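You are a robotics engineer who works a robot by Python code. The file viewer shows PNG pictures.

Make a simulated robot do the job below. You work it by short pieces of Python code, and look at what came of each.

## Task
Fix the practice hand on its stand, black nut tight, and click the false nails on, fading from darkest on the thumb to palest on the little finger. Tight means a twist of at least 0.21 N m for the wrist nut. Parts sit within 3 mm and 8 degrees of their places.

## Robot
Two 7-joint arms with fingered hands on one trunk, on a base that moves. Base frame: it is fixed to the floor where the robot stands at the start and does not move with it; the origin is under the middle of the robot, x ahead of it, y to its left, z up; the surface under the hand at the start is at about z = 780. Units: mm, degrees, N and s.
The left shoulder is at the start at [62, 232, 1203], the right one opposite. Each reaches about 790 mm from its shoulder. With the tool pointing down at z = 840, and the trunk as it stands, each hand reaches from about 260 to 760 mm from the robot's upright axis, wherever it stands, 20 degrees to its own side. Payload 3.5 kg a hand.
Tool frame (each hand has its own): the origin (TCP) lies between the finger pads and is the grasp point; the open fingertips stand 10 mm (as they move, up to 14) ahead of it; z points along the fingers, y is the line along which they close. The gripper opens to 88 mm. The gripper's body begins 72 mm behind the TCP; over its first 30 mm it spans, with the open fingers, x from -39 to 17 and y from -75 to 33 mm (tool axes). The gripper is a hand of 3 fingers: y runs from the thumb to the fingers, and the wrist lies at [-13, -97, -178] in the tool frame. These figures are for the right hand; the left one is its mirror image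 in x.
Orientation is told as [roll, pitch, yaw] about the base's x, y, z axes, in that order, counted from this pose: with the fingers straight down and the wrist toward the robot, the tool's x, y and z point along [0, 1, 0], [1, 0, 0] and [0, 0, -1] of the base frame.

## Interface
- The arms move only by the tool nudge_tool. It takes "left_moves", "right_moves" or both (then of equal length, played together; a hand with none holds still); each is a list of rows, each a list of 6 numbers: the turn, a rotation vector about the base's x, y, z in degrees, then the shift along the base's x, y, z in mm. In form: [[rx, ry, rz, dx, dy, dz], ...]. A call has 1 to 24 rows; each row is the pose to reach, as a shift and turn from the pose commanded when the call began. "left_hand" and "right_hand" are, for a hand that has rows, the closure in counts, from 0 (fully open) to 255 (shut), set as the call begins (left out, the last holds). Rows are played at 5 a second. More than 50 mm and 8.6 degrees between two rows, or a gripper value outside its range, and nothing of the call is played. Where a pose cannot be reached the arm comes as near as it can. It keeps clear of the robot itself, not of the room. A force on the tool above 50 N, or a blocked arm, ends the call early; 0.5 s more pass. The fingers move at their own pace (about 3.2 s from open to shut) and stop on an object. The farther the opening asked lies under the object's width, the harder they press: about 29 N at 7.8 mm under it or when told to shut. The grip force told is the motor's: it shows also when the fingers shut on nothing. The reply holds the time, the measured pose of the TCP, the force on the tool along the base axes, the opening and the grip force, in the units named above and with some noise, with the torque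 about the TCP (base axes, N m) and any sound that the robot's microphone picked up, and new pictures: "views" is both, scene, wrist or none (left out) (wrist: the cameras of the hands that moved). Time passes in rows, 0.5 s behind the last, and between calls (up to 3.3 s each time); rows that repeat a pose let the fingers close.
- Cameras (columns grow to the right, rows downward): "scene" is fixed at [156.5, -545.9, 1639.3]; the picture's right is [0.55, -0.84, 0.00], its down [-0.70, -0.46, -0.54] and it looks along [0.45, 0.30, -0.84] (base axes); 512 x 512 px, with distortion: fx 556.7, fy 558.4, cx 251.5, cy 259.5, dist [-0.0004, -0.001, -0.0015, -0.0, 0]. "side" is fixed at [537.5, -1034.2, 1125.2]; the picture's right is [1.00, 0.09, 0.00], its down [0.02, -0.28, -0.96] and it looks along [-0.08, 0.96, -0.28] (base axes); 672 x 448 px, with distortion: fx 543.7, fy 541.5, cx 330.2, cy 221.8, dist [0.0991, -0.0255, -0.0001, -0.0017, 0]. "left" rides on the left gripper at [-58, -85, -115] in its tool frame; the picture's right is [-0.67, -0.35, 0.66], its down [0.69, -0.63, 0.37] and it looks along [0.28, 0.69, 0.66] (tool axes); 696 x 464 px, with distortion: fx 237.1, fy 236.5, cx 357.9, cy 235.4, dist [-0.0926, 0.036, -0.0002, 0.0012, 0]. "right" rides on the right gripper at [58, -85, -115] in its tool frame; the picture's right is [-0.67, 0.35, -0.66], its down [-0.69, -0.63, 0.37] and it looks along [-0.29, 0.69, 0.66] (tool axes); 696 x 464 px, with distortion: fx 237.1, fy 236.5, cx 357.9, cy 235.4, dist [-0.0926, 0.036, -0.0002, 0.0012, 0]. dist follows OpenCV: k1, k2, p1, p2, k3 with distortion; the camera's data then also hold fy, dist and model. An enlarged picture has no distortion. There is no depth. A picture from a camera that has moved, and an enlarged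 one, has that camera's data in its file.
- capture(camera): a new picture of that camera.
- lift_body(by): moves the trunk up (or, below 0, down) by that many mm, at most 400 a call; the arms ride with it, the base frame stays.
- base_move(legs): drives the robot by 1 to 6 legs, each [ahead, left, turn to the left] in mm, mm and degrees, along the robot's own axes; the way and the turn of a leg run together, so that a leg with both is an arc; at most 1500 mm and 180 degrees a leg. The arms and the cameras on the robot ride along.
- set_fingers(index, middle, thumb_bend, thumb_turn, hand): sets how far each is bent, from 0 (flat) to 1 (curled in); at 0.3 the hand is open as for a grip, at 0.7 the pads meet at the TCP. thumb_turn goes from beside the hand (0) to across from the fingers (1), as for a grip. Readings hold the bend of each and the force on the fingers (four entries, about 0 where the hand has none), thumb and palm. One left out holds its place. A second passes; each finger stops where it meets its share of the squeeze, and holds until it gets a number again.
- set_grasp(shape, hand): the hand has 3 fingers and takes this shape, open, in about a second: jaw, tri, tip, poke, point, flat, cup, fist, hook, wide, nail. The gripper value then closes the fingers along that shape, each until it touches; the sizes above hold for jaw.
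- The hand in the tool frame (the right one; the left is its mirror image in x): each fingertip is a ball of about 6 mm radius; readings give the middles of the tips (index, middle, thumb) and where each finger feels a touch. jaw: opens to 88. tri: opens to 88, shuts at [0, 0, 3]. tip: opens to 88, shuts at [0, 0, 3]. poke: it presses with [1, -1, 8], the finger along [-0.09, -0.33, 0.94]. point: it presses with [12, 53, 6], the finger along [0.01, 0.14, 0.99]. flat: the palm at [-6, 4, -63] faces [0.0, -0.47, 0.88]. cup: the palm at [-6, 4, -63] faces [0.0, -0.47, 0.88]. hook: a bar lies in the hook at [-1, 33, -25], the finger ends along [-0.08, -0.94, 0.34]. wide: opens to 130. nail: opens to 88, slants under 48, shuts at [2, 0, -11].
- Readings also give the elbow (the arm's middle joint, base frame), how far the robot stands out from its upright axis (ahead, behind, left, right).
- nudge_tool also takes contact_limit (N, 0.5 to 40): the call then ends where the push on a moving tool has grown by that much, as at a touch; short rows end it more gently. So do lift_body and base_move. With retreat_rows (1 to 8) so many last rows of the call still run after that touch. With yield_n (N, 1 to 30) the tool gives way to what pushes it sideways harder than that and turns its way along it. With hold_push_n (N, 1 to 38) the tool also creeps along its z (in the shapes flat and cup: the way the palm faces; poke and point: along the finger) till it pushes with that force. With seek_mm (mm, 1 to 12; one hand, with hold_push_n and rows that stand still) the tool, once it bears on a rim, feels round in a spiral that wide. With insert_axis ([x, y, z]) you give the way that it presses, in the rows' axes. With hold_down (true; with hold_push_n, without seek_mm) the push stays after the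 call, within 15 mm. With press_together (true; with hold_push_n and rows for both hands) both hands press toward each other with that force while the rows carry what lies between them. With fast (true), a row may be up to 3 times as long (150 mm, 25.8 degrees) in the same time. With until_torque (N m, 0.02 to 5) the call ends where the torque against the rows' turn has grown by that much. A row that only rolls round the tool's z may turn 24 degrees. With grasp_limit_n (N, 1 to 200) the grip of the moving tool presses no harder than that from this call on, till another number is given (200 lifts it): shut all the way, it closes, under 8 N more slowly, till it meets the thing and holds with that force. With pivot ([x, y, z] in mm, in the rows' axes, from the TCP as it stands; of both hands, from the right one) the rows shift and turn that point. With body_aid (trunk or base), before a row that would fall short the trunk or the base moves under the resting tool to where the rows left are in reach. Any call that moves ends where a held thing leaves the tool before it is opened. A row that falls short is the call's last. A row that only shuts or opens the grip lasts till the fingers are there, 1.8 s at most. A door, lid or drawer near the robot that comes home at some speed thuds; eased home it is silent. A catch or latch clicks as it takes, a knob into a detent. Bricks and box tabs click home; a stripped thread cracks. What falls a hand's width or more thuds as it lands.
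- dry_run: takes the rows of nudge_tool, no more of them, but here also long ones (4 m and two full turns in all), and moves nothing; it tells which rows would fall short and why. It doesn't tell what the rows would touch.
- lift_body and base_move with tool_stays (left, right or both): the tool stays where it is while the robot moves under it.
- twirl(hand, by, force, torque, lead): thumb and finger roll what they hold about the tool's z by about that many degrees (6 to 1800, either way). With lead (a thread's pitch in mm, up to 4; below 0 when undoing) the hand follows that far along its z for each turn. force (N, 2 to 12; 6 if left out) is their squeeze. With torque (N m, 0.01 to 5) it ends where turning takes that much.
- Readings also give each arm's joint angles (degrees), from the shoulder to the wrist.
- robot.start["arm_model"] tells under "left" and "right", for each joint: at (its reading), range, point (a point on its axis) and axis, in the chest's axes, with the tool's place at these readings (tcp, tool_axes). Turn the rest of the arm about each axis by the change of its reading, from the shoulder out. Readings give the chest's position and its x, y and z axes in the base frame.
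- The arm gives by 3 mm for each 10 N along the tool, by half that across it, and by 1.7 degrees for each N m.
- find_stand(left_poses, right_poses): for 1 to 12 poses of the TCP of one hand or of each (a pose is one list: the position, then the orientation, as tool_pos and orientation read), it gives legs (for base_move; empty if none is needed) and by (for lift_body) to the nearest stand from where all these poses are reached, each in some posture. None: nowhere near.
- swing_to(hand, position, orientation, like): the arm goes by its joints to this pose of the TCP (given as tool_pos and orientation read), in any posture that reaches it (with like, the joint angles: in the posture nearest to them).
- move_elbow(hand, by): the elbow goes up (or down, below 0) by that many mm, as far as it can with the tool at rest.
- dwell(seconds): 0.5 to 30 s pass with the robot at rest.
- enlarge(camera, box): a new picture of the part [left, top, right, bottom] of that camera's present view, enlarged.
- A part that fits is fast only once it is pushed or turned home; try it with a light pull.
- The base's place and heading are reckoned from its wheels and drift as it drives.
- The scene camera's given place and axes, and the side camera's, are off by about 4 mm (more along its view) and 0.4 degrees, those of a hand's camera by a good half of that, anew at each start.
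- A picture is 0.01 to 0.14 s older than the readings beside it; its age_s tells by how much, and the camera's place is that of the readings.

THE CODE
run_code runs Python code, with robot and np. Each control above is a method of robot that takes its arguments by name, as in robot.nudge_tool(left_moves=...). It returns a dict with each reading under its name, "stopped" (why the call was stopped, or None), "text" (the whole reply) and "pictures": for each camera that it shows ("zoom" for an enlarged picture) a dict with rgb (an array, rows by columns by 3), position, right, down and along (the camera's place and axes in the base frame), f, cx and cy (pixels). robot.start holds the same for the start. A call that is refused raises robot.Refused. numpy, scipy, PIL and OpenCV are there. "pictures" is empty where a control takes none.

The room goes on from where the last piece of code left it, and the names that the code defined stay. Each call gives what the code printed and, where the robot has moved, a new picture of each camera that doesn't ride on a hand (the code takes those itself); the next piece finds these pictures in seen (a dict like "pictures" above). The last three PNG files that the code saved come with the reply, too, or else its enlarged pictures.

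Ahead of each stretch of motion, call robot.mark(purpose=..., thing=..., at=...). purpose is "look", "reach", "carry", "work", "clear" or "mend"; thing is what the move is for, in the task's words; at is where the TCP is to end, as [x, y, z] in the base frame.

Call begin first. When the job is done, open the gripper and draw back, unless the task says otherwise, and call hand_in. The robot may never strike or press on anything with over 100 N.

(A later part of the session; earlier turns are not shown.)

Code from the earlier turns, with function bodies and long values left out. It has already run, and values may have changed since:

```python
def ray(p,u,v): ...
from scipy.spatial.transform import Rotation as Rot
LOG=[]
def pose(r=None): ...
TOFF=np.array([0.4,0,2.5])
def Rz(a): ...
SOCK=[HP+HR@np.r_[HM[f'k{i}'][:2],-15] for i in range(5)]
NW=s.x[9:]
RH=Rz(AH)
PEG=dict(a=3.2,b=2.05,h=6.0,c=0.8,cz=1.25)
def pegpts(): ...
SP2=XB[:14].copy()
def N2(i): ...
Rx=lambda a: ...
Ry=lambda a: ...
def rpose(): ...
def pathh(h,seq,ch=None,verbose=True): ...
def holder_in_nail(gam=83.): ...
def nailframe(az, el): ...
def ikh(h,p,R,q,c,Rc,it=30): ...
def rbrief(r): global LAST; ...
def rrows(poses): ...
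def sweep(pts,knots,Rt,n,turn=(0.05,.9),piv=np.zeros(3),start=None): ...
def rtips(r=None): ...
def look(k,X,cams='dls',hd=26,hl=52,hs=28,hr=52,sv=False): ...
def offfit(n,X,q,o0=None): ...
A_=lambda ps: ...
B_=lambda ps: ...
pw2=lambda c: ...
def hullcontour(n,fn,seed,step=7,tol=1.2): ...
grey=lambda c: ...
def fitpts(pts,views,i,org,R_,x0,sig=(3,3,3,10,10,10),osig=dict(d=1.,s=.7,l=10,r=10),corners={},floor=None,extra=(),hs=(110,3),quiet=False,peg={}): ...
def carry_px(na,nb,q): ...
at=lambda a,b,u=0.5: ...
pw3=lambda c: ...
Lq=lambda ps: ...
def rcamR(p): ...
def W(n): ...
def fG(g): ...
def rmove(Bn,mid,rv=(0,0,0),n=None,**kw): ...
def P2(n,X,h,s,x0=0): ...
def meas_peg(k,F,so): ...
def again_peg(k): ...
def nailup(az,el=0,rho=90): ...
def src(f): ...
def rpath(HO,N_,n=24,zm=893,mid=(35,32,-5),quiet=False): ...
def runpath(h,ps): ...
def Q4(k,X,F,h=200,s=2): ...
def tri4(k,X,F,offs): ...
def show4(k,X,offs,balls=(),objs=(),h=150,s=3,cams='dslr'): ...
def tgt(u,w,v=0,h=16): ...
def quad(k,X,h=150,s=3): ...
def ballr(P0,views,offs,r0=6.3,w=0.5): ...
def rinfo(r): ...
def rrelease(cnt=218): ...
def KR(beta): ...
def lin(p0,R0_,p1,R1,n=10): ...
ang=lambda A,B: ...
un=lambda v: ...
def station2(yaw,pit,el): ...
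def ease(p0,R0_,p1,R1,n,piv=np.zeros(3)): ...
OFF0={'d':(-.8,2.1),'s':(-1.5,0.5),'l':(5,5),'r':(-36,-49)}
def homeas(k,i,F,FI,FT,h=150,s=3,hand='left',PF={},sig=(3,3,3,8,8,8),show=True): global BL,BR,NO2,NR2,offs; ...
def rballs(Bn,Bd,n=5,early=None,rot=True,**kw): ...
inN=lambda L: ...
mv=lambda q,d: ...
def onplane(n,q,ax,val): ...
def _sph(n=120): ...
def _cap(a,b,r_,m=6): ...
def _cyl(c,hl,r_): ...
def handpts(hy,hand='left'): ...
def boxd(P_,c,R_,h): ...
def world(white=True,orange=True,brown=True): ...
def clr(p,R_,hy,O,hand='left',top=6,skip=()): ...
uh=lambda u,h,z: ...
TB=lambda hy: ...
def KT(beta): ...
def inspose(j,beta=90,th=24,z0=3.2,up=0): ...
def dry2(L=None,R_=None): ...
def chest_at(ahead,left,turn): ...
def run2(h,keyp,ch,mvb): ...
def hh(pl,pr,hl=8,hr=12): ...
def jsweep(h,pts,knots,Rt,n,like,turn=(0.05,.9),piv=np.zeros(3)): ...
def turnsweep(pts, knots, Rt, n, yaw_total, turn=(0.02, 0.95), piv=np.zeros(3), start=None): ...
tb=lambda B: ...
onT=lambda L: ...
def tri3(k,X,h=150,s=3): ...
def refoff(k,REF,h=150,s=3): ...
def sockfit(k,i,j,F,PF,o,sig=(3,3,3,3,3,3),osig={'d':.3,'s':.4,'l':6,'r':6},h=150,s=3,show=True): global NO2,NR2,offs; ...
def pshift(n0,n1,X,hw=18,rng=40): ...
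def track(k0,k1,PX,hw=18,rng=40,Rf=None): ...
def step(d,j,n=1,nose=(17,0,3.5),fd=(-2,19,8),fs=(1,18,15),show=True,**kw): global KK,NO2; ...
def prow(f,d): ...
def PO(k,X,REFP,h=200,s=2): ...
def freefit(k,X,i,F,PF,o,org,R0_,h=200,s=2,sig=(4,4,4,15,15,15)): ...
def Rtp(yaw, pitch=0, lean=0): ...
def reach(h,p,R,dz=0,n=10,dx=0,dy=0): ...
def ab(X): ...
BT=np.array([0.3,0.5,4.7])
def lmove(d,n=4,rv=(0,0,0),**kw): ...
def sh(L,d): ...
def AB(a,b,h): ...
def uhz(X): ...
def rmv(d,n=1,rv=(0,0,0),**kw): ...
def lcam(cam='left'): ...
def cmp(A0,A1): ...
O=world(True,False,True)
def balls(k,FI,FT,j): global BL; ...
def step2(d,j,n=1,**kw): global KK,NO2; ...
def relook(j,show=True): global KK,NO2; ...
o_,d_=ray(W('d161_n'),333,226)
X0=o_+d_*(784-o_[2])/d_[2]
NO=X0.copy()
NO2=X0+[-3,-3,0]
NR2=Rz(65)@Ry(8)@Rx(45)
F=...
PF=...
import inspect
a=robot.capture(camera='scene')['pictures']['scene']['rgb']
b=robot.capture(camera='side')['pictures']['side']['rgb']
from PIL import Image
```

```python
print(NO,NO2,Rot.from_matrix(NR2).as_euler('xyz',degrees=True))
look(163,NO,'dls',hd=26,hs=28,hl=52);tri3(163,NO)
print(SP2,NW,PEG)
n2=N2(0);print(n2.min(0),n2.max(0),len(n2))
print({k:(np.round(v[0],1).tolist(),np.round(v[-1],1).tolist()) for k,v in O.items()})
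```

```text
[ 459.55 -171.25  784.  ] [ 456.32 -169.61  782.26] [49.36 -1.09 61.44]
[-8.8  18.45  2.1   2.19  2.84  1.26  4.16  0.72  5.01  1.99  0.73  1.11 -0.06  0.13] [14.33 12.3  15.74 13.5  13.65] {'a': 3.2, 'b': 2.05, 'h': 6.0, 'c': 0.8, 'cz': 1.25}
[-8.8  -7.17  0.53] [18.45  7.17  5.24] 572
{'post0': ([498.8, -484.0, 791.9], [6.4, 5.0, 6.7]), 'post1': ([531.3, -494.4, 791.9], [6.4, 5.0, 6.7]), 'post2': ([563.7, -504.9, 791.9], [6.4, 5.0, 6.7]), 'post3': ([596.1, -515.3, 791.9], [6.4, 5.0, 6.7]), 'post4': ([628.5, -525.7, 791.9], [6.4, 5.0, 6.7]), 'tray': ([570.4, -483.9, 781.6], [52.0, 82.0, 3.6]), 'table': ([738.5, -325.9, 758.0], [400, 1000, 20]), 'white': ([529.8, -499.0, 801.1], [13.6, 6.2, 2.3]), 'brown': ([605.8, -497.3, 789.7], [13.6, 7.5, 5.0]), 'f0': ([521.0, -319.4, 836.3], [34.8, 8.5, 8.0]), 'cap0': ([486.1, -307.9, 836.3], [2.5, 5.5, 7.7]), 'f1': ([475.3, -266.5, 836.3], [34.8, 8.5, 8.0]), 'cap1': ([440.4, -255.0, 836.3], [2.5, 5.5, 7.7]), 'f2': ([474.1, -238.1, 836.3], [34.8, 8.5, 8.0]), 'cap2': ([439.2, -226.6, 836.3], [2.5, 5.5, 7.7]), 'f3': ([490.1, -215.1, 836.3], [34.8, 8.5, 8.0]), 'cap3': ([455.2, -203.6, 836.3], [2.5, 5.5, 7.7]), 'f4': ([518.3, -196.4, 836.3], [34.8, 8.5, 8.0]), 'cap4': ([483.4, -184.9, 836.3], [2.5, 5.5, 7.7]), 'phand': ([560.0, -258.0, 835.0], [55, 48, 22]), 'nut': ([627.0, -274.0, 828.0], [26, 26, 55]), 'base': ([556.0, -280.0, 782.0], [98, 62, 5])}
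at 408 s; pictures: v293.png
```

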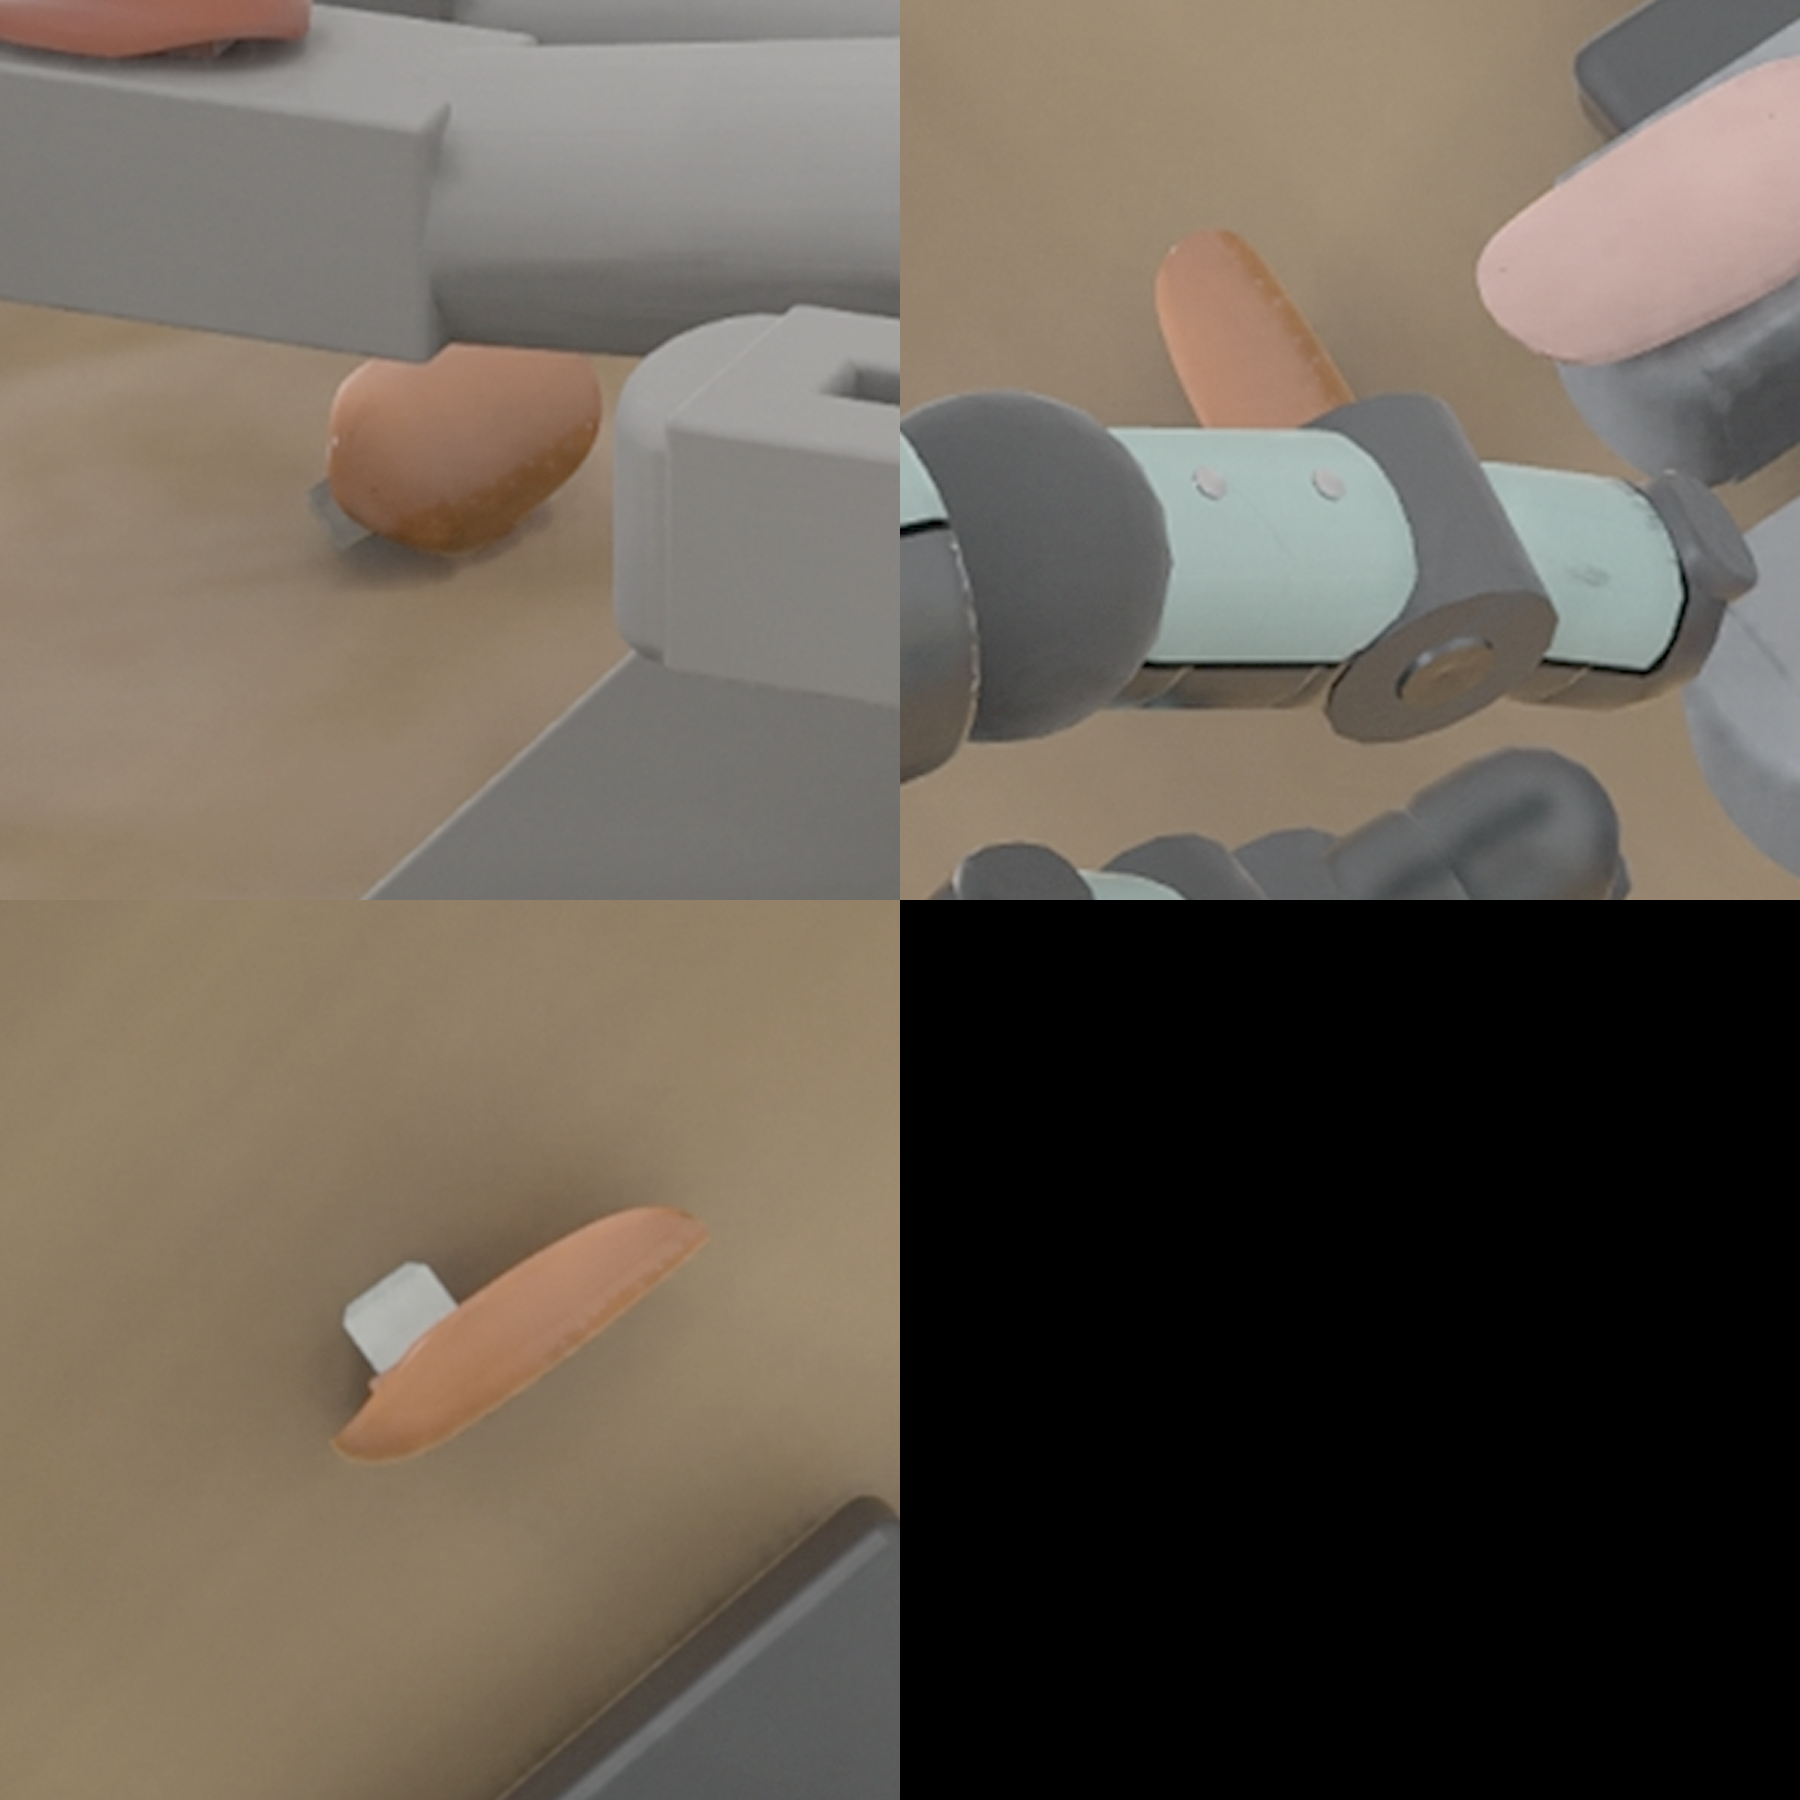

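```python
O=world(True,False,True)
for j,nm in((1,'red'),(3,'pink')): O[nm]=(SOCK[j]+RH@[4.8,0,2.5],RH,[13.6,6.8,2.5])
TT=777.6
def hp(B,yaw,pitch,lean):
    R=Rtp(yaw,pitch,lean);return np.array(B)-R@BT,R
print('PICK')
for xy in[(452,-166),(442,-160),(445,-145)]:
  for az in(54,70,85):
    for nose,yaw in((-1,az+90-360),(1,az-90)):
      for ln in(0,14,28):
        p,R=hp([*xy,TT+8],yaw,0,ln*nose)
        c=clr(p,R,17,O,top=1,skip=('table',))
        rr=reach('left',p,R,0,4)
        print(xy,az,yaw,ln,c,[r.split(' el')[0] for r in rr])
```

```text
PICK
(452, -166) 54 -216 0 [(-3.3, 'thenar', 'f4')] ['q[58, 45, -84, 82, 128, -114, -114] mg36', 'q[92, -22, 144, 81, -98, -79, 153] mg1', 'q[74, 43, -110, 82, -101, 93, -2] mg37']
(452, -166) 54 -216 14 [(-4.6, 'thenar', 'f4')] ['q[53, 47, -75, 77, 133, -117, -128] mg31']
(452, -166) 54 -216 28 [(2.4, 'thenar', 'f4')] ['q[48, 46, -67, 69, 141, -124, -139] mg23', 'q[60, 48, -89, 69, -100, 107, -39] mg57']
(452, -166) 54 -36 0 [(-0.5, 'm2', 'cap4')] ['q[-2, 47, -26, 116, 43, -59, 35] mg28', 'q[-4, -14, 22, 116, 44, -93, -20] mg9']
(452, -166) 54 -36 14 [(0.4, 'i2', 'cap4')] ['q[6, 61, -37, 110, 59, -39, 33] mg34', 'q[11, -22, 45, 110, 161, 114, 84] mg1', 'q[-6, 14, 7, 109, -163, 86, 133] mg1', 'q[46, 75, -92, 111, 6, -20, 99] mg33']
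(452, -166) 54 -36 28 [(3.8, 'i2', 'cap4')] ['q[25, 72, -66, 102, 104, -12, -3] mg42', 'q[-3, 14, 13, 101, 83, -92, 3] mg37', 'q[43, 74, -90, 102, -157, -3, -99] mg7', 'q[42, 74, -89, 102, 12, 3, 88] mg42']
(452, -166) 70 -200 0 [(-4.1, 'thenar', 'f4')] ['q[55, 47, -79, 80, 131, -111, -107] mg33', 'q[86, -22, 134, 79, -80, -94, 166] mg1']
(452, -166) 70 -200 14 [(1.1, 'thenar', 'f4')] ['q[49, 50, -71, 77, 135, -111, -121] mg29']
(452, -166) 70 -200 28 [(12.1, 'thenar', 'f4')] ['q[43, 49, -61, 71, 141, -115, -133] mg23', 'q[82, 43, -138, 71, -38, 76, -40] mg9']
(452, -166) 70 -20 0 [(1.0, 'i2', 'cap4')] ['q[-6, 35, -20, 118, 32, -72, 48] mg26', 'q[45, 69, -91, 120, 18, -61, 114] mg24']
(452, -166) 70 -20 14 [(3.4, 'i2', 'cap4')] ['q[-3, -14, 26, 114, 49, -93, -3] mg9', 'q[-5, 46, -21, 114, -163, 54, -162] mg1', 'q[41, 74, -89, 116, 6, -38, 118] mg28']
(452, -166) 70 -20 28 [(11.2, 'i2', 'cap4')] ['q[79, 60, -146, 108, -44, -47, -156] mg1', 'q[24, 73, -69, 109, 6, -15, 106] mg35', 'q[1, 60, -35, 108, -137, 28, -149] mg23', 'q[39, 75, -88, 109, 146, 18, -45] mg18']
(452, -166) 85 -185 0 [(-1.7, 'thenar', 'cap4')] ['q[52, 49, -75, 79, 133, -107, -100] mg31']
(452, -166) 85 -185 14 [(9.5, 'thenar', 'f4')] ['q[45, 52, -66, 79, 135, -104, -114] mg29', 'q[81, -16, 128, 79, 50, 114, -86] mg7', 'q[45, 52, -66, 79, -110, 104, 0] mg54']
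(452, -166) 85 -185 28 [(18.1, 'tnail', 'base')] ['q[37, 52, -55, 76, 139, -106, -128] mg25']
(452, -166) 85 -5 0 [(0.2, 'i2', 'cap4')] ['q[-8, -22, 15, 119, 151, 77, 142] mg1']
(452, -166) 85 -5 14 [(9.3, 'i2', 'cap4')] ['q[23, 68, -67, 119, 16, -56, 118] mg25', 'q[-10, -9, 14, 117, 36, -79, 16] mg14']
(452, -166) 85 -5 28 [(17.9, 'ij2', 'f4')] ['q[78, 58, -146, 113, -22, -61, -156] mg1', 'q[-9, 47, -22, 113, -163, 41, -136] mg1', 'q[-8, 49, -24, 113, 37, -40, 67] mg31']
(442, -160) 54 -216 0 [(2.7, 'thenar', 'cap4')] ['q[58, 47, -85, 85, 127, -113, -113] mg37', 'q[93, -22, 146, 84, -99, -77, 151] mg1']
(442, -160) 54 -216 14 [(1.7, 'thenar', 'cap4')] ['q[52, 49, -76, 80, 133, -115, -128] mg31', 'q[58, 50, -86, 81, -114, 107, -20] mg50', 'q[83, -22, 129, 80, -75, -100, 144] mg1']
(442, -160) 54 -216 28 [(9.0, 'thenar', 'f4')] ['q[47, 48, -68, 72, 141, -122, -139] mg23', 'q[60, 50, -91, 72, -98, 104, -37] mg56']
(442, -160) 54 -36 0 [(7.4, 'i2', 'pink')] ['q[-5, 47, -24, 117, 42, -59, 34] mg27']
(442, -160) 54 -36 14 [(11.9, 'i2', 'cap4')] ['q[3, 61, -35, 112, 58, -39, 32] mg32', 'q[-8, 13, 8, 111, -163, 86, 132] mg1', 'q[8, 66, -43, 112, -144, 33, -158] mg14']
(442, -160) 54 -36 28 [(13.0, 'i2', 'cap4')] ['q[24, 73, -66, 104, 104, -11, -5] mg40', 'q[39, 76, -87, 104, -163, -3, -95] mg1', 'q[40, 76, -88, 104, 27, 3, 72] mg40']
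(442, -160) 70 -200 0 [(2.4, 'thenar', 'cap4')] ['q[55, 49, -80, 83, 130, -109, -106] mg34', 'q[88, 37, -138, 82, -59, 68, 3] mg9', 'q[88, -22, 137, 82, -82, -91, 163] mg1']
(442, -160) 70 -200 14 [(9.5, 'thenar', 'cap4')] ['q[49, 51, -71, 81, 134, -109, -121] mg30', 'q[78, 48, -122, 80, -67, 76, -10] mg25']
(442, -160) 70 -200 28 [(19.3, 'tm', 'f4')] ['q[42, 51, -62, 75, 141, -113, -133] mg23', 'q[67, -17, 107, 75, -27, -140, 166] mg6', 'q[70, 53, -111, 75, -67, 83, -28] mg36', 'q[76, -13, 124, 75, 44, 123, -111] mg10']
(442, -160) 70 -20 0 [(12.3, 'i2', 'cap4')] ['q[-8, 36, -20, 120, 31, -71, 49] mg24']
(442, -160) 70 -20 14 [(14.4, 'i2', 'cap4')] ['q[-8, 46, -20, 116, -163, 53, -162] mg1', 'q[-11, 35, -11, 116, 49, -61, 35] mg28']
(442, -160) 70 -20 28 [(19.5, 'ij2', 'cap4')] ['q[78, 61, -146, 109, -45, -48, -157] mg1', 'q[67, 70, -129, 110, 115, 36, -10] mg18', 'q[0, 63, -37, 110, -140, 25, -143] mg24', 'q[17, 73, -62, 110, 14, -15, 94] mg34']
(442, -160) 85 -185 0 [(5.6, 'thenar', 'cap4')] ['q[52, 51, -76, 82, 132, -105, -100] mg32']
(442, -160) 85 -185 14 [(18.0, 'thenar', 'cap4')] ['q[44, 54, -67, 82, 134, -102, -115] mg30', 'q[28, 42, -36, 81, -146, 131, -13] mg18', 'q[60, 57, -93, 82, -85, 84, 4] mg54']
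(442, -160) 85 -185 28 [(28.7, 'tnail', 'base')] ['q[36, 54, -56, 79, 139, -104, -128] mg25', 'q[48, 59, -77, 79, -86, 90, -12] mg65']
(442, -160) 85 -5 0 [(11.4, 'i2', 'cap4')] ['q[-4, 40, -29, 121, 24, -81, 78] mg23', 'q[-6, 36, -25, 121, 157, 81, -154] mg7']
(442, -160) 85 -5 14 [(19.3, 'i2', 'cap4')] ['q[-7, 46, -25, 119, 28, -60, 75] mg25']
(442, -160) 85 -5 28 [(25.7, 'ij2', 'cap4')] ['q[77, 59, -146, 115, -23, -62, -157] mg1', 'q[13, 71, -60, 116, 163, 33, -73] mg1', 'q[-14, 0, 15, 114, 56, -75, 18] mg23']
(445, -145) 54 -216 0 [(7.4, 'thenar', 'cap4')] ['q[57, 49, -85, 86, 126, -112, -115] mg38', 'q[66, 49, -99, 86, -114, 101, -4] mg48']
(445, -145) 54 -216 14 [(14.2, 'thenar', 'f4')] ['q[52, 51, -76, 80, 133, -115, -129] mg31', 'q[56, 51, -83, 81, -116, 109, -23] mg48']
(445, -145) 54 -216 28 [(22.7, 'tm', 'f4')] ['q[47, 49, -67, 72, 141, -122, -141] mg23', 'q[58, -18, 88, 72, 41, 148, -138] mg5']
(445, -145) 54 -36 0 [(18.0, 'i2', 'cap4')] ['q[-5, 49, -23, 117, 44, -57, 32] mg27']
(445, -145) 54 -36 14 [(20.1, 'i2', 'cap4')] ['q[4, 65, -37, 111, 60, -35, 30] mg33', 'q[6, 67, -41, 111, -139, 32, -163] mg9']
(445, -145) 54 -36 28 [(24.5, 'ij2', 'cap4')] ['q[18, 73, -58, 102, 111, -16, -12] mg42', 'q[42, 77, -91, 102, -147, -7, -108] mg17']
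(445, -145) 70 -200 0 [(11.3, 'thenar', 'cap4')] ['q[54, 50, -80, 83, 130, -109, -108] mg34']
(445, -145) 70 -200 14 [(22.8, 'thenar', 'f4')] ['q[48, 53, -71, 80, 135, -109, -123] mg29', 'q[71, 53, -110, 80, -80, 83, -10] mg37']
(445, -145) 70 -200 28 [(33.2, 'tm', 'f4')] ['q[41, 52, -61, 74, 141, -114, -135] mg23', 'q[70, 54, -113, 74, -66, 84, -31] mg34']
(445, -145) 70 -20 0 [(17.2, 'i2', 'cap4')] ['q[-9, 39, -19, 119, 33, -68, 48] mg25']
(445, -145) 70 -20 14 [(24.9, 'ij2', 'cap4')] ['q[-13, 27, -3, 115, 54, -67, 25] mg29', 'q[15, 72, -57, 116, 21, -36, 89] mg28']
(445, -145) 70 -20 28 [(30.8, 'ij2', 'cap4')] ['q[77, 63, -146, 108, -49, -47, -155] mg1', 'q[7, 71, -49, 109, -146, 16, -126] mg18', 'q[35, 78, -87, 109, 138, 16, -37] mg26', 'q[23, 76, -70, 109, -7, -12, 117] mg35']
(445, -145) 85 -185 0 [(17.6, 'thenar', 'cap4')] ['q[51, 52, -76, 82, 132, -105, -102] mg32']
(445, -145) 85 -185 14 [(31.6, 'thenar', 'f4')] ['q[44, 56, -66, 82, 135, -102, -116] mg29', 'q[47, 57, -72, 82, -104, 98, 1] mg60']
(445, -145) 85 -185 28 [(40.1, 'tnail', 'base')] ['q[35, 56, -56, 78, 140, -105, -130] mg24', 'q[72, 57, -119, 78, -50, 72, -23] mg28']
(445, -145) 85 -5 0 [(19.9, 'i2', 'cap4')] ['q[-11, -17, 14, 120, 19, -78, 7] mg6', 'q[-13, -1, 3, 120, 156, 79, 162] mg8']
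(445, -145) 85 -5 14 [(31.0, 'i2', 'cap4')] ['q[-15, 12, 2, 118, 39, -72, 33] mg26']
(445, -145) 85 -5 28 [(38.0, 'ij2', 'f4')] ['q[77, 61, -146, 114, -27, -60, -156] mg1', 'q[-3, 64, -38, 114, 20, -30, 92] mg30', 'q[29, 77, -82, 115, 147, 34, -48] mg17']
at 408 s; pictures: none, as the robot has not moved
```

```python
print(len(LOG));print([k for k in LOG[-1].keys()])
for i,r in enumerate(LOG):
    if 'left_tool_pos' in r:
        print(i,r.get('time'),np.round(r['left_tool_pos'],1),np.round(r['left_orientation'],0),r.get('left_opening'),r.get('left_grip_force',r.get('left_grip force')), 'snap' if 'snap' in r['text'] else '')
pic=robot.capture(camera='scene')['pictures']['scene']
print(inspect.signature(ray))
```

```text
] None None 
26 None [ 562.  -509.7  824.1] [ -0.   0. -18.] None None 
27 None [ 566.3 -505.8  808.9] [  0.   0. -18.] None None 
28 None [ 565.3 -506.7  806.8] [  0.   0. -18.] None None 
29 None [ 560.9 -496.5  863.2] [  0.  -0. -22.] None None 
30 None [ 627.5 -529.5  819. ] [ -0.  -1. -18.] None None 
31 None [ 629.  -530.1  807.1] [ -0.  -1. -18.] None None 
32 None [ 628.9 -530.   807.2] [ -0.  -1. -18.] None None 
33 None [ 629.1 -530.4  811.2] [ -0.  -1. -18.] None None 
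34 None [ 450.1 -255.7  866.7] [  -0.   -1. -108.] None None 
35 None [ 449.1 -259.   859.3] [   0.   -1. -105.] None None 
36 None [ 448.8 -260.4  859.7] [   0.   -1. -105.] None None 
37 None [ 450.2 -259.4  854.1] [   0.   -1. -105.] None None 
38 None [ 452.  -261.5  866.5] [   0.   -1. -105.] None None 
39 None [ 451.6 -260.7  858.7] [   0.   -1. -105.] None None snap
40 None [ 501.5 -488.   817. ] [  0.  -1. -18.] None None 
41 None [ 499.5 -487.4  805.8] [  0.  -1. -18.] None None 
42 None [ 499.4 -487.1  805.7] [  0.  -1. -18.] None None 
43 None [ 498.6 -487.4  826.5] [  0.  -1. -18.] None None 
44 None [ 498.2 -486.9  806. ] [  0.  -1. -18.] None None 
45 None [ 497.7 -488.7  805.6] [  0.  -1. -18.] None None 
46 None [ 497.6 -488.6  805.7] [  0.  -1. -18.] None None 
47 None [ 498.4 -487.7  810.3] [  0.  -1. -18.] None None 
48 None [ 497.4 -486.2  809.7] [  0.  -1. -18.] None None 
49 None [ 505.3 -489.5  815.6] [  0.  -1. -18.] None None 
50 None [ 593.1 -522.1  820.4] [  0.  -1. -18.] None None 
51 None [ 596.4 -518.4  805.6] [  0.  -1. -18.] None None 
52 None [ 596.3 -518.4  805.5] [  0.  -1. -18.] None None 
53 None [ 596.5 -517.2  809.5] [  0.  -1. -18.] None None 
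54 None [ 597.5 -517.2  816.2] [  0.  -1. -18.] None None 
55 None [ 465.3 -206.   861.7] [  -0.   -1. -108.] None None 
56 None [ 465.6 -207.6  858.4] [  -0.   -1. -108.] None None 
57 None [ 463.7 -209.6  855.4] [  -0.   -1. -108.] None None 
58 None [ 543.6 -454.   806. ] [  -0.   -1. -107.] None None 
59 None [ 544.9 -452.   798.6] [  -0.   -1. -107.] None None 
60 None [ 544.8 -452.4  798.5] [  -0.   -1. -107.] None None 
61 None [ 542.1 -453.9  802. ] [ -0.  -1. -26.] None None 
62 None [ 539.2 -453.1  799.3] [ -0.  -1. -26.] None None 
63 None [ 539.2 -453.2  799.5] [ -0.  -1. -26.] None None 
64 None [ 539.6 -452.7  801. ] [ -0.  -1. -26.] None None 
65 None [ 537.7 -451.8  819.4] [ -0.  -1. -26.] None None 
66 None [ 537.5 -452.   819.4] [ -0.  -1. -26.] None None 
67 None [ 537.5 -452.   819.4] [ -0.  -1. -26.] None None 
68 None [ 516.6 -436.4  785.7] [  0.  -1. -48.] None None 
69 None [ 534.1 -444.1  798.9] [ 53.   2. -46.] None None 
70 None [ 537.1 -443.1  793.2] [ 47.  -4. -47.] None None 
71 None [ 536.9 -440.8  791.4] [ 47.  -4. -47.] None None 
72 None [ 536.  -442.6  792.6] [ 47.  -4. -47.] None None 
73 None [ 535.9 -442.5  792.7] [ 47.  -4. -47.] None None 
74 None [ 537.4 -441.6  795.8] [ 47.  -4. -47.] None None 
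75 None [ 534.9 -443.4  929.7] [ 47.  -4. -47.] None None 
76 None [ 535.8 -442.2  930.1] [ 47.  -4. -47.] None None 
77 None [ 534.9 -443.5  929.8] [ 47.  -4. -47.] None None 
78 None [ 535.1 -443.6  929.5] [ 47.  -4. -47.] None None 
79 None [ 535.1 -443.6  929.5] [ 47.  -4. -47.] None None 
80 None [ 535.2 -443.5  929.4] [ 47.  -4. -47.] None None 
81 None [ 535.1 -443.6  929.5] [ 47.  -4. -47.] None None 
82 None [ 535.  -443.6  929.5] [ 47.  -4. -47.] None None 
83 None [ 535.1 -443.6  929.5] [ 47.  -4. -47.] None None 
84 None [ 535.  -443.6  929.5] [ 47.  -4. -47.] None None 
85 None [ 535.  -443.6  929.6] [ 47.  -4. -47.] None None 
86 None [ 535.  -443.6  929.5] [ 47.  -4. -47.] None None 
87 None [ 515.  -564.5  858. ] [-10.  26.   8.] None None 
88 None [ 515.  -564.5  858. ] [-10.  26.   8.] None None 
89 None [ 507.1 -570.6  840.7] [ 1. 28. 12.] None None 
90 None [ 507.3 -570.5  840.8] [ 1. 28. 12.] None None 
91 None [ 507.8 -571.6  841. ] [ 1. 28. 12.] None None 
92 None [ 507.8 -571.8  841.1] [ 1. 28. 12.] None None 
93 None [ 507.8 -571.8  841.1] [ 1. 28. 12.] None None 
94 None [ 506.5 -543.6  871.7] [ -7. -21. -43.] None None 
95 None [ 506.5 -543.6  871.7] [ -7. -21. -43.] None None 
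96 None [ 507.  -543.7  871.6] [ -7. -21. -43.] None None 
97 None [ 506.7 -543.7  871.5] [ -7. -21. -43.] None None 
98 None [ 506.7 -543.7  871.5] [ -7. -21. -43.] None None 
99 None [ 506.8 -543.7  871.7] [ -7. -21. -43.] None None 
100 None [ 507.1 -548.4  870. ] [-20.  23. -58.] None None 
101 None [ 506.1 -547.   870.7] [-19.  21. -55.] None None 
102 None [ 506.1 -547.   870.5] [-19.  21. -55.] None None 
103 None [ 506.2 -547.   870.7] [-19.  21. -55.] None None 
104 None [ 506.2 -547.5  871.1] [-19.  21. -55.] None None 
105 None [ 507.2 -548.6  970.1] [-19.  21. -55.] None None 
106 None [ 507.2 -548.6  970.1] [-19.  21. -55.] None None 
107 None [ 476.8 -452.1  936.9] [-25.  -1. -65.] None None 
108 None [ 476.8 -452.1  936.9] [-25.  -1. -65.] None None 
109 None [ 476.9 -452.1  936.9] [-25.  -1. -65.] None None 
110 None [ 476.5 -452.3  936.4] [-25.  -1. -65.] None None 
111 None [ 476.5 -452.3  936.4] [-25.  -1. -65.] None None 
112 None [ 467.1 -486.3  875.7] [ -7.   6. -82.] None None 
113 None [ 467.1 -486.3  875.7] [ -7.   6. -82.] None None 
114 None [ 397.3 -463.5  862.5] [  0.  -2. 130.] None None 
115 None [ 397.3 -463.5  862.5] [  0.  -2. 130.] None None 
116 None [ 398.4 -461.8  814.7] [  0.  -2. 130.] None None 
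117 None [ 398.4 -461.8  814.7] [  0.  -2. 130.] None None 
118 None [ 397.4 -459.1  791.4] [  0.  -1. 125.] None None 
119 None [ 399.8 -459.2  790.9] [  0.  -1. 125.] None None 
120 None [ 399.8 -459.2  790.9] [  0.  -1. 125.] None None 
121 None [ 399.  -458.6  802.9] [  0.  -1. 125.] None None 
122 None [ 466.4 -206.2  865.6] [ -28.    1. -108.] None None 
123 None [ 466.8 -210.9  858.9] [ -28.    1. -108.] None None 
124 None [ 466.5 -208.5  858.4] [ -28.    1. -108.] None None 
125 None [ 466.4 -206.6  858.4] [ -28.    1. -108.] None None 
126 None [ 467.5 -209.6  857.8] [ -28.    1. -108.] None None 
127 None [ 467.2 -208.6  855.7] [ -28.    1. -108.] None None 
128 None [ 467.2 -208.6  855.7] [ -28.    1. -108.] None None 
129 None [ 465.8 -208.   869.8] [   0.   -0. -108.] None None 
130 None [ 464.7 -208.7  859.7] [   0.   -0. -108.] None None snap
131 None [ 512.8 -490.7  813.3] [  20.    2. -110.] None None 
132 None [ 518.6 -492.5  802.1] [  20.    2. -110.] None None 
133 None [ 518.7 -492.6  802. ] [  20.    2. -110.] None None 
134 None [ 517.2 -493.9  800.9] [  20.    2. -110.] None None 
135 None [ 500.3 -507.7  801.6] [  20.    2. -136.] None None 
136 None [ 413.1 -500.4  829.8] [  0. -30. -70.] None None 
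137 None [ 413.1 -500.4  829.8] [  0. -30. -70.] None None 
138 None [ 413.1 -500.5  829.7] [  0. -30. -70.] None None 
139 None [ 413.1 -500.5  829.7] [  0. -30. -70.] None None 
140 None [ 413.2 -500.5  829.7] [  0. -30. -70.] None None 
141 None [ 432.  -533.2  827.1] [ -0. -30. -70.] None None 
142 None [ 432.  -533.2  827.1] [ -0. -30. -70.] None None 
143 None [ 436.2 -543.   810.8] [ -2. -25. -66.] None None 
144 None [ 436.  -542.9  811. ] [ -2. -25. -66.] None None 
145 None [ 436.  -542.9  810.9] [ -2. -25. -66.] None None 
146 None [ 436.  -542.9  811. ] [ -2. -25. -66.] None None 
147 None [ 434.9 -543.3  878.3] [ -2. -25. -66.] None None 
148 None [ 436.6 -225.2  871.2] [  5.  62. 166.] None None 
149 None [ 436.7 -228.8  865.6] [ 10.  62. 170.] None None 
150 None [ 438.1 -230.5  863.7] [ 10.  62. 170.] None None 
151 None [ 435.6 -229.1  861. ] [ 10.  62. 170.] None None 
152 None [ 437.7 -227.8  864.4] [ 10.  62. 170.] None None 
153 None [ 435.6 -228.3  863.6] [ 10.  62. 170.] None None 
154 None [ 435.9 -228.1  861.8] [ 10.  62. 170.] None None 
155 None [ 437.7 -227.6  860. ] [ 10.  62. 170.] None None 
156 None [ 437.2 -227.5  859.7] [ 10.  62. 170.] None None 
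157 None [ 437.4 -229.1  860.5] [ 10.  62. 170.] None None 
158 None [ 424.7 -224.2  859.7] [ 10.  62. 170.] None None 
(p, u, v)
at 408 s; pictures: none, as the robot has not moved
```

```python
for i in [30,31,32,33,37,38,39,116,118,119,120,121,122,127,128,129,130,158]:
    r=LOG[i];print(i,' | '.join(l.replace('left_','') for l in r['text'].split('\n') if not l.startswith(('right_','chest','stands','trunk','robot x','left_elbow','left_shape','left_bend'))))
def ontab(pic,u,v,z):
    d=ray(pic,u,v);d=d[1] if isinstance(d,tuple) else d;o=np.array(pic['position']);d=np.ravel(d);return o+d*(z-o[2])/d[2]
for q in[(360,265),(638,510),(750,425)]: print(ontab(pic,q[0]/2,q[1]/2,778))
print(TOFF)
```

```text
32 t: 196.7 | tool_pos: [628.9, -530.0, 807.2] | orientation: [-0.2, -1.1, -18.3] | wrist_force: [-1.1, 0.1, -0.3] | mean force: [-0.03, 0.06, 0.13] | ft_torque: [0.01, -0.05, 0.01] | finger_gap: 10.8 | gripper_force: 4.0 | finger forces: [3.8, 0.1, 0.1, 0.1, 4.3, 0.0] | fingertips: [[-0.3, 11.3, 3.1], [7.4, -2.8, -43.3], [0.1, -11.0, 1.8]] | touch: [[-1.4, 6.7, 3.6], -, [-0.1, -7.7, 3.5]] | joint angles: [109.4, 24.2, -100.5, 76.2, 79.1, -67.4, 107.1] | left joints allow a turn about the tool's z of: [100.0, -60.0]
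33 t: 197.6 | tool_pos: [629.1, -530.4, 811.2] | orientation: [-0.2, -1.1, -18.4] | wrist_force: [0.7, -0.6, -0.3] | ft_torque: [-0.01, -0.01, 0.01] | finger_gap: 10.9 | gripper_force: 3.9 | finger forces: [3.9, 0.0, 0.0, 0.0, 3.9, 0.0] | fingertips: [[-0.3, 11.3, 3.1], [6.8, -3.3, -45.9], [0.1, -11.0, 1.8]] | touch: [[-1.3, 6.6, 2.9], -, [0.1, -5.1, 3.5]] | joint angles: [109.8, 24.5, -100.2, 76.4, 79.6, -67.7, 106.9] | left joints allow a turn about the tool's z of: [100.0, -60.0]
37 t: 206.5 | tool_pos: [450.2, -259.4, 854.1] | orientation: [0.0, -1.0, -105.2] | wrist_force: [0.8, -0.1, 1.8] | ft_torque: [0.03, -0.02, 0.01] | finger_gap: 10.2 | gripper_force: 3.6 | finger forces: [4.7, 0.1, 0.0, 0.0, 5.2, 0.0] | fingertips: [[-1.6, 11.5, 3.2], [6.8, -3.3, -45.9], [-1.2, -11.1, 1.7]] | touch: [[-0.5, 6.9, 4.3], -, [-1.1, -7.0, 4.7]] | joint angles: [94.1, 89.0, -89.6, 132.6, 126.6, -44.6, -30.5] | left joints allow a turn about the tool's z of: [220.0, -20.0] | stopped in row 8 (left hand): the force on the tool changed by as much as was asked; the commanded pose now lies on the row's line, as far along as the tool got
38 t: 208.4 | tool_pos: [452.0, -261.5, 866.5] | orientation: [0.0, -1.0, -105.2] | wrist_force: [0.7, 0.5, 0.1] | ft_torque: [0.04, -0.02, -0.02] | finger_gap: 16.6 | gripper_force: 0.0 | finger forces: [0.0, 0.1, 0.0, 0.1, 0.0, 0.0] | fingertips: [[0.2, 13.9, 4.1], [7.5, -3.0, -40.2], [0.1, -14.5, 1.6]] | joint angles: [95.4, 89.4, -88.4, 132.2, 129.3, -46.6, -30.0] | left joints allow a turn about the tool's z of: [80.0, -20.0]
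39 t: 211.8 | tool_pos: [451.6, -260.7, 858.7] | orientation: [0.0, -1.1, -105.1] | wrist_force: [0.9, -0.5, 2.4] | ft_torque: [-0.01, -0.01, 0.0] | finger_gap: 0.0 | gripper_force: 3.7 | finger forces: [0.0, 0.1, 0.0, 0.0, 0.0, 0.0] | fingertips: [[-1.6, 3.0, 3.1], [6.7, -3.1, -46.3], [-0.1, -6.4, 2.0]] | joint angles: [94.1, 89.0, -88.6, 132.4, 127.5, -45.5, -30.0] | left joints allow a turn about the tool's z of: [220.0, -20.0] | heard: snap | stopped in row 14 (left hand): the force on the tool changed by as much as was asked; the commanded pose now lies on the row's line, as far along as the tool got
116 t: 346.0 | tool_pos: [398.4, -461.8, 814.7] | orientation: [0.0, -2.0, 130.2] | wrist_force: [-0.1, 0.5, -0.3] | ft_torque: [-0.01, 0.01, -0.03] | finger_gap: 21.0 | gripper_force: 0.1 | finger forces: [0.1, 0.0, 0.0, 0.0, 0.0, 0.0] | fingertips: [[-0.4, 17.3, 2.1], [6.8, -3.2, -38.8], [-0.1, -16.7, 1.7]] | joint angles: [81.5, 1.3, -79.4, 54.2, 151.1, -139.7, -89.8]
118 t: 348.1 | tool_pos: [397.4, -459.1, 791.4] | orientation: [0.1, -0.9, 125.1] | wrist_force: [-0.3, -0.3, -0.6] | ft_torque: [0.0, -0.02, -0.03] | finger_gap: 21.0 | gripper_force: 0.0 | finger forces: [0.0, 0.1, 0.0, 0.0, 0.1, 0.0] | fingertips: [[-0.4, 17.3, 2.1], [6.8, -3.2, -38.8], [-0.1, -16.7, 1.7]] | joint angles: [78.2, 0.1, -78.8, 53.8, 144.4, -140.0, -94.7] | left joints allow a turn about the tool's z of: [100.0, -250.0]
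119 t: 348.9 | tool_pos: [399.8, -459.2, 790.9] | orientation: [0.1, -0.9, 125.1] | wrist_force: [0.9, 0.1, -0.3] | ft_torque: [0.0, 0.02, -0.01] | finger_gap: 20.0 | gripper_force: 3.2 | finger forces: [0.1, 0.0, 0.1, 0.0, 0.0, 0.1] | fingertips: [[0.3, 12.4, 2.2], [7.1, -3.4, -41.9], [-0.5, -12.8, 1.9]] | joint angles: [78.2, -0.6, -78.6, 52.6, 144.1, -140.1, -95.2] | left joints allow a turn about the tool's z of: [100.0, -250.0]
120 t: 350.2 | tool_pos: [399.8, -459.2, 790.9] | orientation: [0.1, -0.9, 125.1] | wrist_force: [0.1, 0.6, 0.0] | mean force: [0.42, 0.12, 0.36] | ft_torque: [-0.01, 0.04, 0.0] | finger_gap: 10.6 | gripper_force: 1.2 | finger forces: [1.9, 0.0, 0.0, 0.1, 1.9, 0.0] | fingertips: [[-0.3, 10.4, 3.1], [7.1, -3.4, -41.9], [0.4, -10.0, 2.0]] | touch: [[-0.3, 7.1, 3.8], -, [0.3, -6.7, 2.9]] | joint angles: [78.2, -0.5, -78.6, 52.6, 144.1, -140.1, -95.2] | left joints allow a turn about the tool's z of: [100.0, -250.0]
121 t: 351.3 | tool_pos: [399.0, -458.6, 802.9] | orientation: [0.1, -0.9, 125.0] | wrist_force: [-0.7, 0.3, 0.0] | ft_torque: [0.03, -0.03, -0.01] | finger_gap: 9.7 | gripper_force: 1.6 | finger forces: [1.8, 0.0, 0.0, 0.1, 1.8, 0.0] | fingertips: [[-0.3, 10.4, 3.1], [7.1, -3.4, -41.9], [-0.4, -10.8, 2.8]] | touch: [[-0.1, 7.4, 3.6], -, [0.0, -5.5, 4.0]] | joint angles: [79.7, 0.9, -79.1, 55.2, 146.8, -140.5, -93.4] | left joints allow a turn about the tool's z of: [100.0, -250.0]
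122 t: 357.1 | tool_pos: [466.4, -206.2, 865.6] | orientation: [-28.2, 0.6, -107.7] | wrist_force: [0.3, 0.6, -0.4] | ft_torque: [0.0, -0.01, 0.0] | finger_gap: 9.7 | gripper_force: 2.1 | finger forces: [1.7, 0.0, 0.1, 0.1, 1.6, 0.0] | fingertips: [[-0.3, 10.4, 3.1], [7.1, -3.4, -41.9], [-0.4, -10.8, 2.8]] | touch: [[0.4, 6.7, 3.9], -, [-0.4, -6.1, 4.3]] | joint angles: [65.4, 67.9, -75.1, 94.0, 154.4, -84.5, -33.9] | left joints allow a turn about the tool's z of: [20.0, -190.0]
127 t: 360.5 | tool_pos: [467.2, -208.6, 855.7] | orientation: [-28.2, 0.6, -107.7] | wrist_force: [-0.3, -0.4, 0.6] | ft_torque: [-0.04, 0.0, -0.01] | finger_gap: 9.7 | gripper_force: 1.4 | finger forces: [2.0, 0.0, 0.1, 0.0, 1.5, 0.0] | fingertips: [[-0.3, 10.4, 3.1], [7.1, -3.4, -41.9], [-0.4, -10.8, 2.8]] | touch: [[0.1, 7.6, 4.8], -, [-0.6, -5.8, 4.5]] | joint angles: [66.2, 67.1, -77.2, 92.6, 154.7, -83.5, -35.7] | left joints allow a turn about the tool's z of: [20.0, -190.0]
128 t: 360.8 | tool_pos: [467.2, -208.6, 855.7] | orientation: [-28.2, 0.6, -107.7] | wrist_force: [-0.5, 0.4, -0.4] | ft_torque: [0.0, -0.03, -0.01] | finger_gap: 9.7 | gripper_force: 1.2 | finger forces: [2.0, 0.1, 0.0, 0.1, 1.7, 0.0] | fingertips: [[-0.3, 10.4, 3.1], [7.1, -3.4, -41.9], [-0.4, -10.8, 2.8]] | touch: [[0.4, 7.4, 4.0], -, [-0.5, -5.5, 4.5]] | joint angles: [66.2, 67.1, -77.2, 92.6, 154.7, -83.5, -35.7] | left joints allow a turn about the tool's z of: [20.0, -190.0]
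129 t: 363.6 | tool_pos: [465.8, -208.0, 869.8] | orientation: [0.2, -0.1, -107.9] | wrist_force: [-0.3, 0.0, -0.2] | ft_torque: [0.0, -0.02, -0.02] | finger_gap: 14.3 | gripper_force: 0.1 | finger forces: [0.0, 0.0, 0.1, 0.0, 0.0, 0.0] | fingertips: [[-0.2, 14.3, 3.4], [6.6, -3.1, -40.6], [1.4, -14.4, 3.7]] | joint angles: [58.0, 80.8, -68.3, 116.6, 127.4, -55.0, -45.3] | left joints allow a turn about the tool's z of: [220.0, -30.0]
130 t: 367.8 | tool_pos: [464.7, -208.7, 859.7] | orientation: [0.1, -0.1, -107.9] | wrist_force: [0.5, 0.2, 3.1] | ft_torque: [0.04, 0.0, -0.01] | finger_gap: 0.2 | gripper_force: 5.7 | finger forces: [0.1, 0.0, 0.0, 0.1, 0.2, 0.1] | fingertips: [[-1.2, 3.6, 3.6], [6.9, -2.7, -44.3], [0.1, -4.1, 3.2]] | joint angles: [56.9, 79.8, -68.5, 115.6, 126.4, -54.4, -46.0] | left joints allow a turn about the tool's z of: [220.0, -30.0] | heard: snap | stopped in row 14 (left hand): the force on the tool changed by as much as was asked; the commanded pose now lies on the row's line, as far along as the tool got
158 t: 408.4 | tool_pos: [424.7, -224.2, 859.7] | orientation: [9.9, 62.3, 170.1] | wrist_force: [0.2, -0.3, -0.5] | ft_torque: [0.01, 0.0, 0.01] | finger_gap: 6.6 | gripper_force: 0.1 | finger forces: [0.0, 0.0, 0.1, 0.0, 0.1, 0.0] | fingertips: [[-0.3, 10.0, 4.4], [6.3, -2.9, -40.0], [0.2, -11.5, 3.0]] | joint angles: [54.8, 62.6, -95.6, 134.9, 41.0, -79.9, -55.8] | left joints allow a turn about the tool's z of: [110.0, -200.0]
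[807.43  63.11 778.  ]
[ 696.82 -342.09  778.  ]
[ 842.25 -384.85  778.  ]
[0.4 0.  2.5]
at 408 s; pictures: none, as the robot has not moved
```

```python
O['sign']=(np.array([752,-139.5,900.])+Rz(-15.3)@[40,0,0],Rz(-15.3),[40,215,130])
AZ=61.44;NF=lambda u,y,h: np.r_[NO2[:2],TT]+Rz(AZ)@[u,y,h]
TB=np.array([0.3,-16.7,4.2])
for yaw in(-170,-180,-190,-200):
  for ln in(15,28,35):
    for pt in(0,5):
      R=Rtp(yaw,pt,-ln);o=[]
      for B in(NF(3,-9,22),NF(3,-9,14.5),NF(9,3,14.5)):
        o.append(clr(B-R@TB,R,16.5,O,top=1,skip=('table',))[0])
      print(yaw,ln,pt,o,clr(B-R@TB,R,16.5,{'t':O['table']},top=1))
```

```text
-170 15 0 [(11.7, 'tj', 'cap4'), (11.5, 'thenar', 'cap4'), (24.5, 'thenar', 'cap4')] [(5.1, 'tnail', 't')]
-170 15 5 [(11.9, 'tj', 'cap4'), (12.4, 'thenar', 'cap4'), (25.8, 'thenar', 'cap4')] [(2.8, 'inail', 't')]
-170 28 0 [(16.1, 'tj', 'cap4'), (17.2, 'tnail', 'base'), (30.6, 'tnail', 'base')] [(5.0, 'tnail', 't')]
-170 28 5 [(15.9, 'tj', 'cap4'), (16.9, 'tnail', 'base'), (30.4, 'tnail', 'base')] [(2.8, 'inail', 't')]
-170 35 0 [(18.3, 'tnail', 'base'), (16.6, 'tnail', 'base'), (30.0, 'tnail', 'base')] [(5.1, 'tnail', 't')]
-170 35 5 [(18.1, 'tj', 'cap4'), (16.4, 'tnail', 'base'), (29.8, 'tnail', 'base')] [(2.9, 'inail', 't')]
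-180 15 0 [(10.1, 't1', 'cap4'), (8.9, 'thenar', 'cap4'), (21.7, 'thenar', 'cap4')] [(5.1, 'tnail', 't')]
-180 15 5 [(10.7, 'tj', 'cap4'), (10.5, 'thenar', 'cap4'), (23.8, 'thenar', 'cap4')] [(2.8, 'inail', 't')]
-180 28 0 [(14.1, 'tj', 'cap4'), (17.2, 'tnail', 'base'), (29.3, 'tj', 'cap4')] [(5.0, 'tnail', 't')]
-180 28 5 [(14.2, 'tj', 'cap4'), (16.9, 'tnail', 'base'), (29.5, 'tj', 'cap4')] [(2.8, 'inail', 't')]
-180 35 0 [(16.4, 'tj', 'cap4'), (16.7, 'tnail', 'base'), (30.0, 'tnail', 'base')] [(5.1, 'tnail', 't')]
-180 35 5 [(16.2, 'tj', 'cap4'), (16.4, 'tnail', 'base'), (29.8, 'tnail', 'base')] [(2.9, 'inail', 't')]
-190 15 0 [(7.6, 'tm', 'f4'), (6.2, 'thenar', 'cap4'), (18.8, 'thenar', 'cap4')] [(5.1, 'tnail', 't')]
-190 15 5 [(9.2, 'tm', 'cap4'), (8.4, 'thenar', 'cap4'), (21.5, 'thenar', 'cap4')] [(2.8, 'inail', 't')]
-190 28 0 [(12.2, 'tj', 'cap4'), (15.7, 'tm', 'f4'), (27.4, 'tj', 'cap4')] [(5.0, 'tnail', 't')]
-190 28 5 [(12.5, 'tj', 'cap4'), (16.7, 't1', 'cap4'), (27.8, 'tj', 'cap4')] [(2.8, 'inail', 't')]
-190 35 0 [(14.3, 'tj', 'cap4'), (17.2, 'tnail', 'base'), (29.3, 'tj', 'cap4')] [(5.1, 'tnail', 't')]
-190 35 5 [(14.4, 'tj', 'cap4'), (16.9, 'tnail', 'base'), (29.6, 'tj', 'cap4')] [(2.9, 'inail', 't')]
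-200 15 0 [(4.5, 'tm', 'f4'), (3.7, 'thenar', 'cap4'), (15.8, 'thenar', 'cap4')] [(5.1, 'tnail', 't')]
-200 15 5 [(6.5, 'tm', 'cap4'), (6.3, 'thenar', 'cap4'), (18.9, 'thenar', 'cap4')] [(2.8, 'inail', 't')]
-200 28 0 [(10.5, 'tj', 'cap4'), (12.0, 'tm', 'f4'), (24.3, 'tm', 'f4')] [(5.0, 'tnail', 't')]
-200 28 5 [(11.2, 'tj', 'cap4'), (13.6, 'tm', 'f4'), (26.3, 'tm', 'cap4')] [(2.8, 'inail', 't')]
-200 35 0 [(12.5, 'tj', 'cap4'), (16.2, 'tm', 'f4'), (27.4, 'tj', 'cap4')] [(5.1, 'tnail', 't')]
-200 35 5 [(12.7, 'tj', 'cap4'), (17.2, 't1', 'f4'), (27.9, 'tj', 'cap4')] [(2.9, 'inail', 't')]
at 408 s; pictures: none, as the robot has not moved
```

```python
Rtip=Rtp(-200,0,-28);p,R=pose();print(p+R@TB,NF(3,-9,21))
ps=sweep([np.array([428,-190,868.]),np.array([450,-152,835.]),NF(3,-9,21)],[0,.3,.65,1],Rtip,16,turn=(0.05,.9),piv=TB)
for (p,R) in ps: print((p+R@TB).round(0),clr(p,R,16.5,O,top=2))
print(runpath('left',ps));print(max(ang(a[1],b[1]) for a,b in zip([pose()]+ps,ps)));print(dry2(ps))
```

```text
[ 436.13 -226.01  872.27] [ 465.66 -171.28  798.6 ]
[ 435. -223.  872.] [(11.5, 'i0', 'cap2'), (13.3, 'inail', 'cap2')]
[ 432. -218.  872.] [(15.5, 'i0', 'cap2'), (17.5, 'inail', 'cap2')]
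[ 430. -212.  872.] [(21.0, 't0', 'pink'), (21.7, 'i0', 'cap2')]
[ 429. -204.  871.] [(21.1, 't0', 'pink'), (21.3, 'tnail', 'pink')]
[ 428. -196.  869.] [(20.9, 'tnail', 'pink'), (22.3, 't0', 'pink')]
[ 428. -186.  867.] [(20.7, 'tnail', 'pink'), (22.9, 't0', 'pink')]
[ 432. -175.  861.] [(20.0, 'tnail', 'pink'), (23.0, 't0', 'pink')]
[ 439. -163.  852.] [(25.6, 'tnail', 'pink'), (27.8, 't0', 'pink')]
[ 446. -154.  842.] [(33.8, 'tnail', 'pink'), (34.5, 't0', 'pink')]
[ 451. -152.  833.] [(32.8, 'tnail', 'cap4'), (34.6, 't0', 'cap4')]
[ 455. -153.  825.] [(29.1, 'tnail', 'cap4'), (29.7, 'tj', 'cap4')]
[ 458. -155.  818.] [(24.5, 'tj', 'cap4'), (26.7, 'tj', 'f4')]
[ 461. -159.  811.] [(18.9, 'tj', 'cap4'), (20.8, 'tj', 'f4')]
[ 463. -164.  805.] [(14.6, 'tj', 'cap4'), (16.3, 'tj', 'f4')]
[ 465. -168.  801.] [(12.2, 'tj', 'cap4'), (13.7, 't1', 'cap4')]
[ 466. -171.  799.] [(11.1, 't1', 'cap4'), (11.2, 'tj', 'cap4')]
err 0 minmg 9 endmg 19 zw 965 q [  49.   53.  -72.   75.  145. -108. -137.] elb [ 381.   39. 1107.] wr [ 566. -129.  965.]
6.715682434444474
every row is in reach
at 408 s; pictures: scene, side
```

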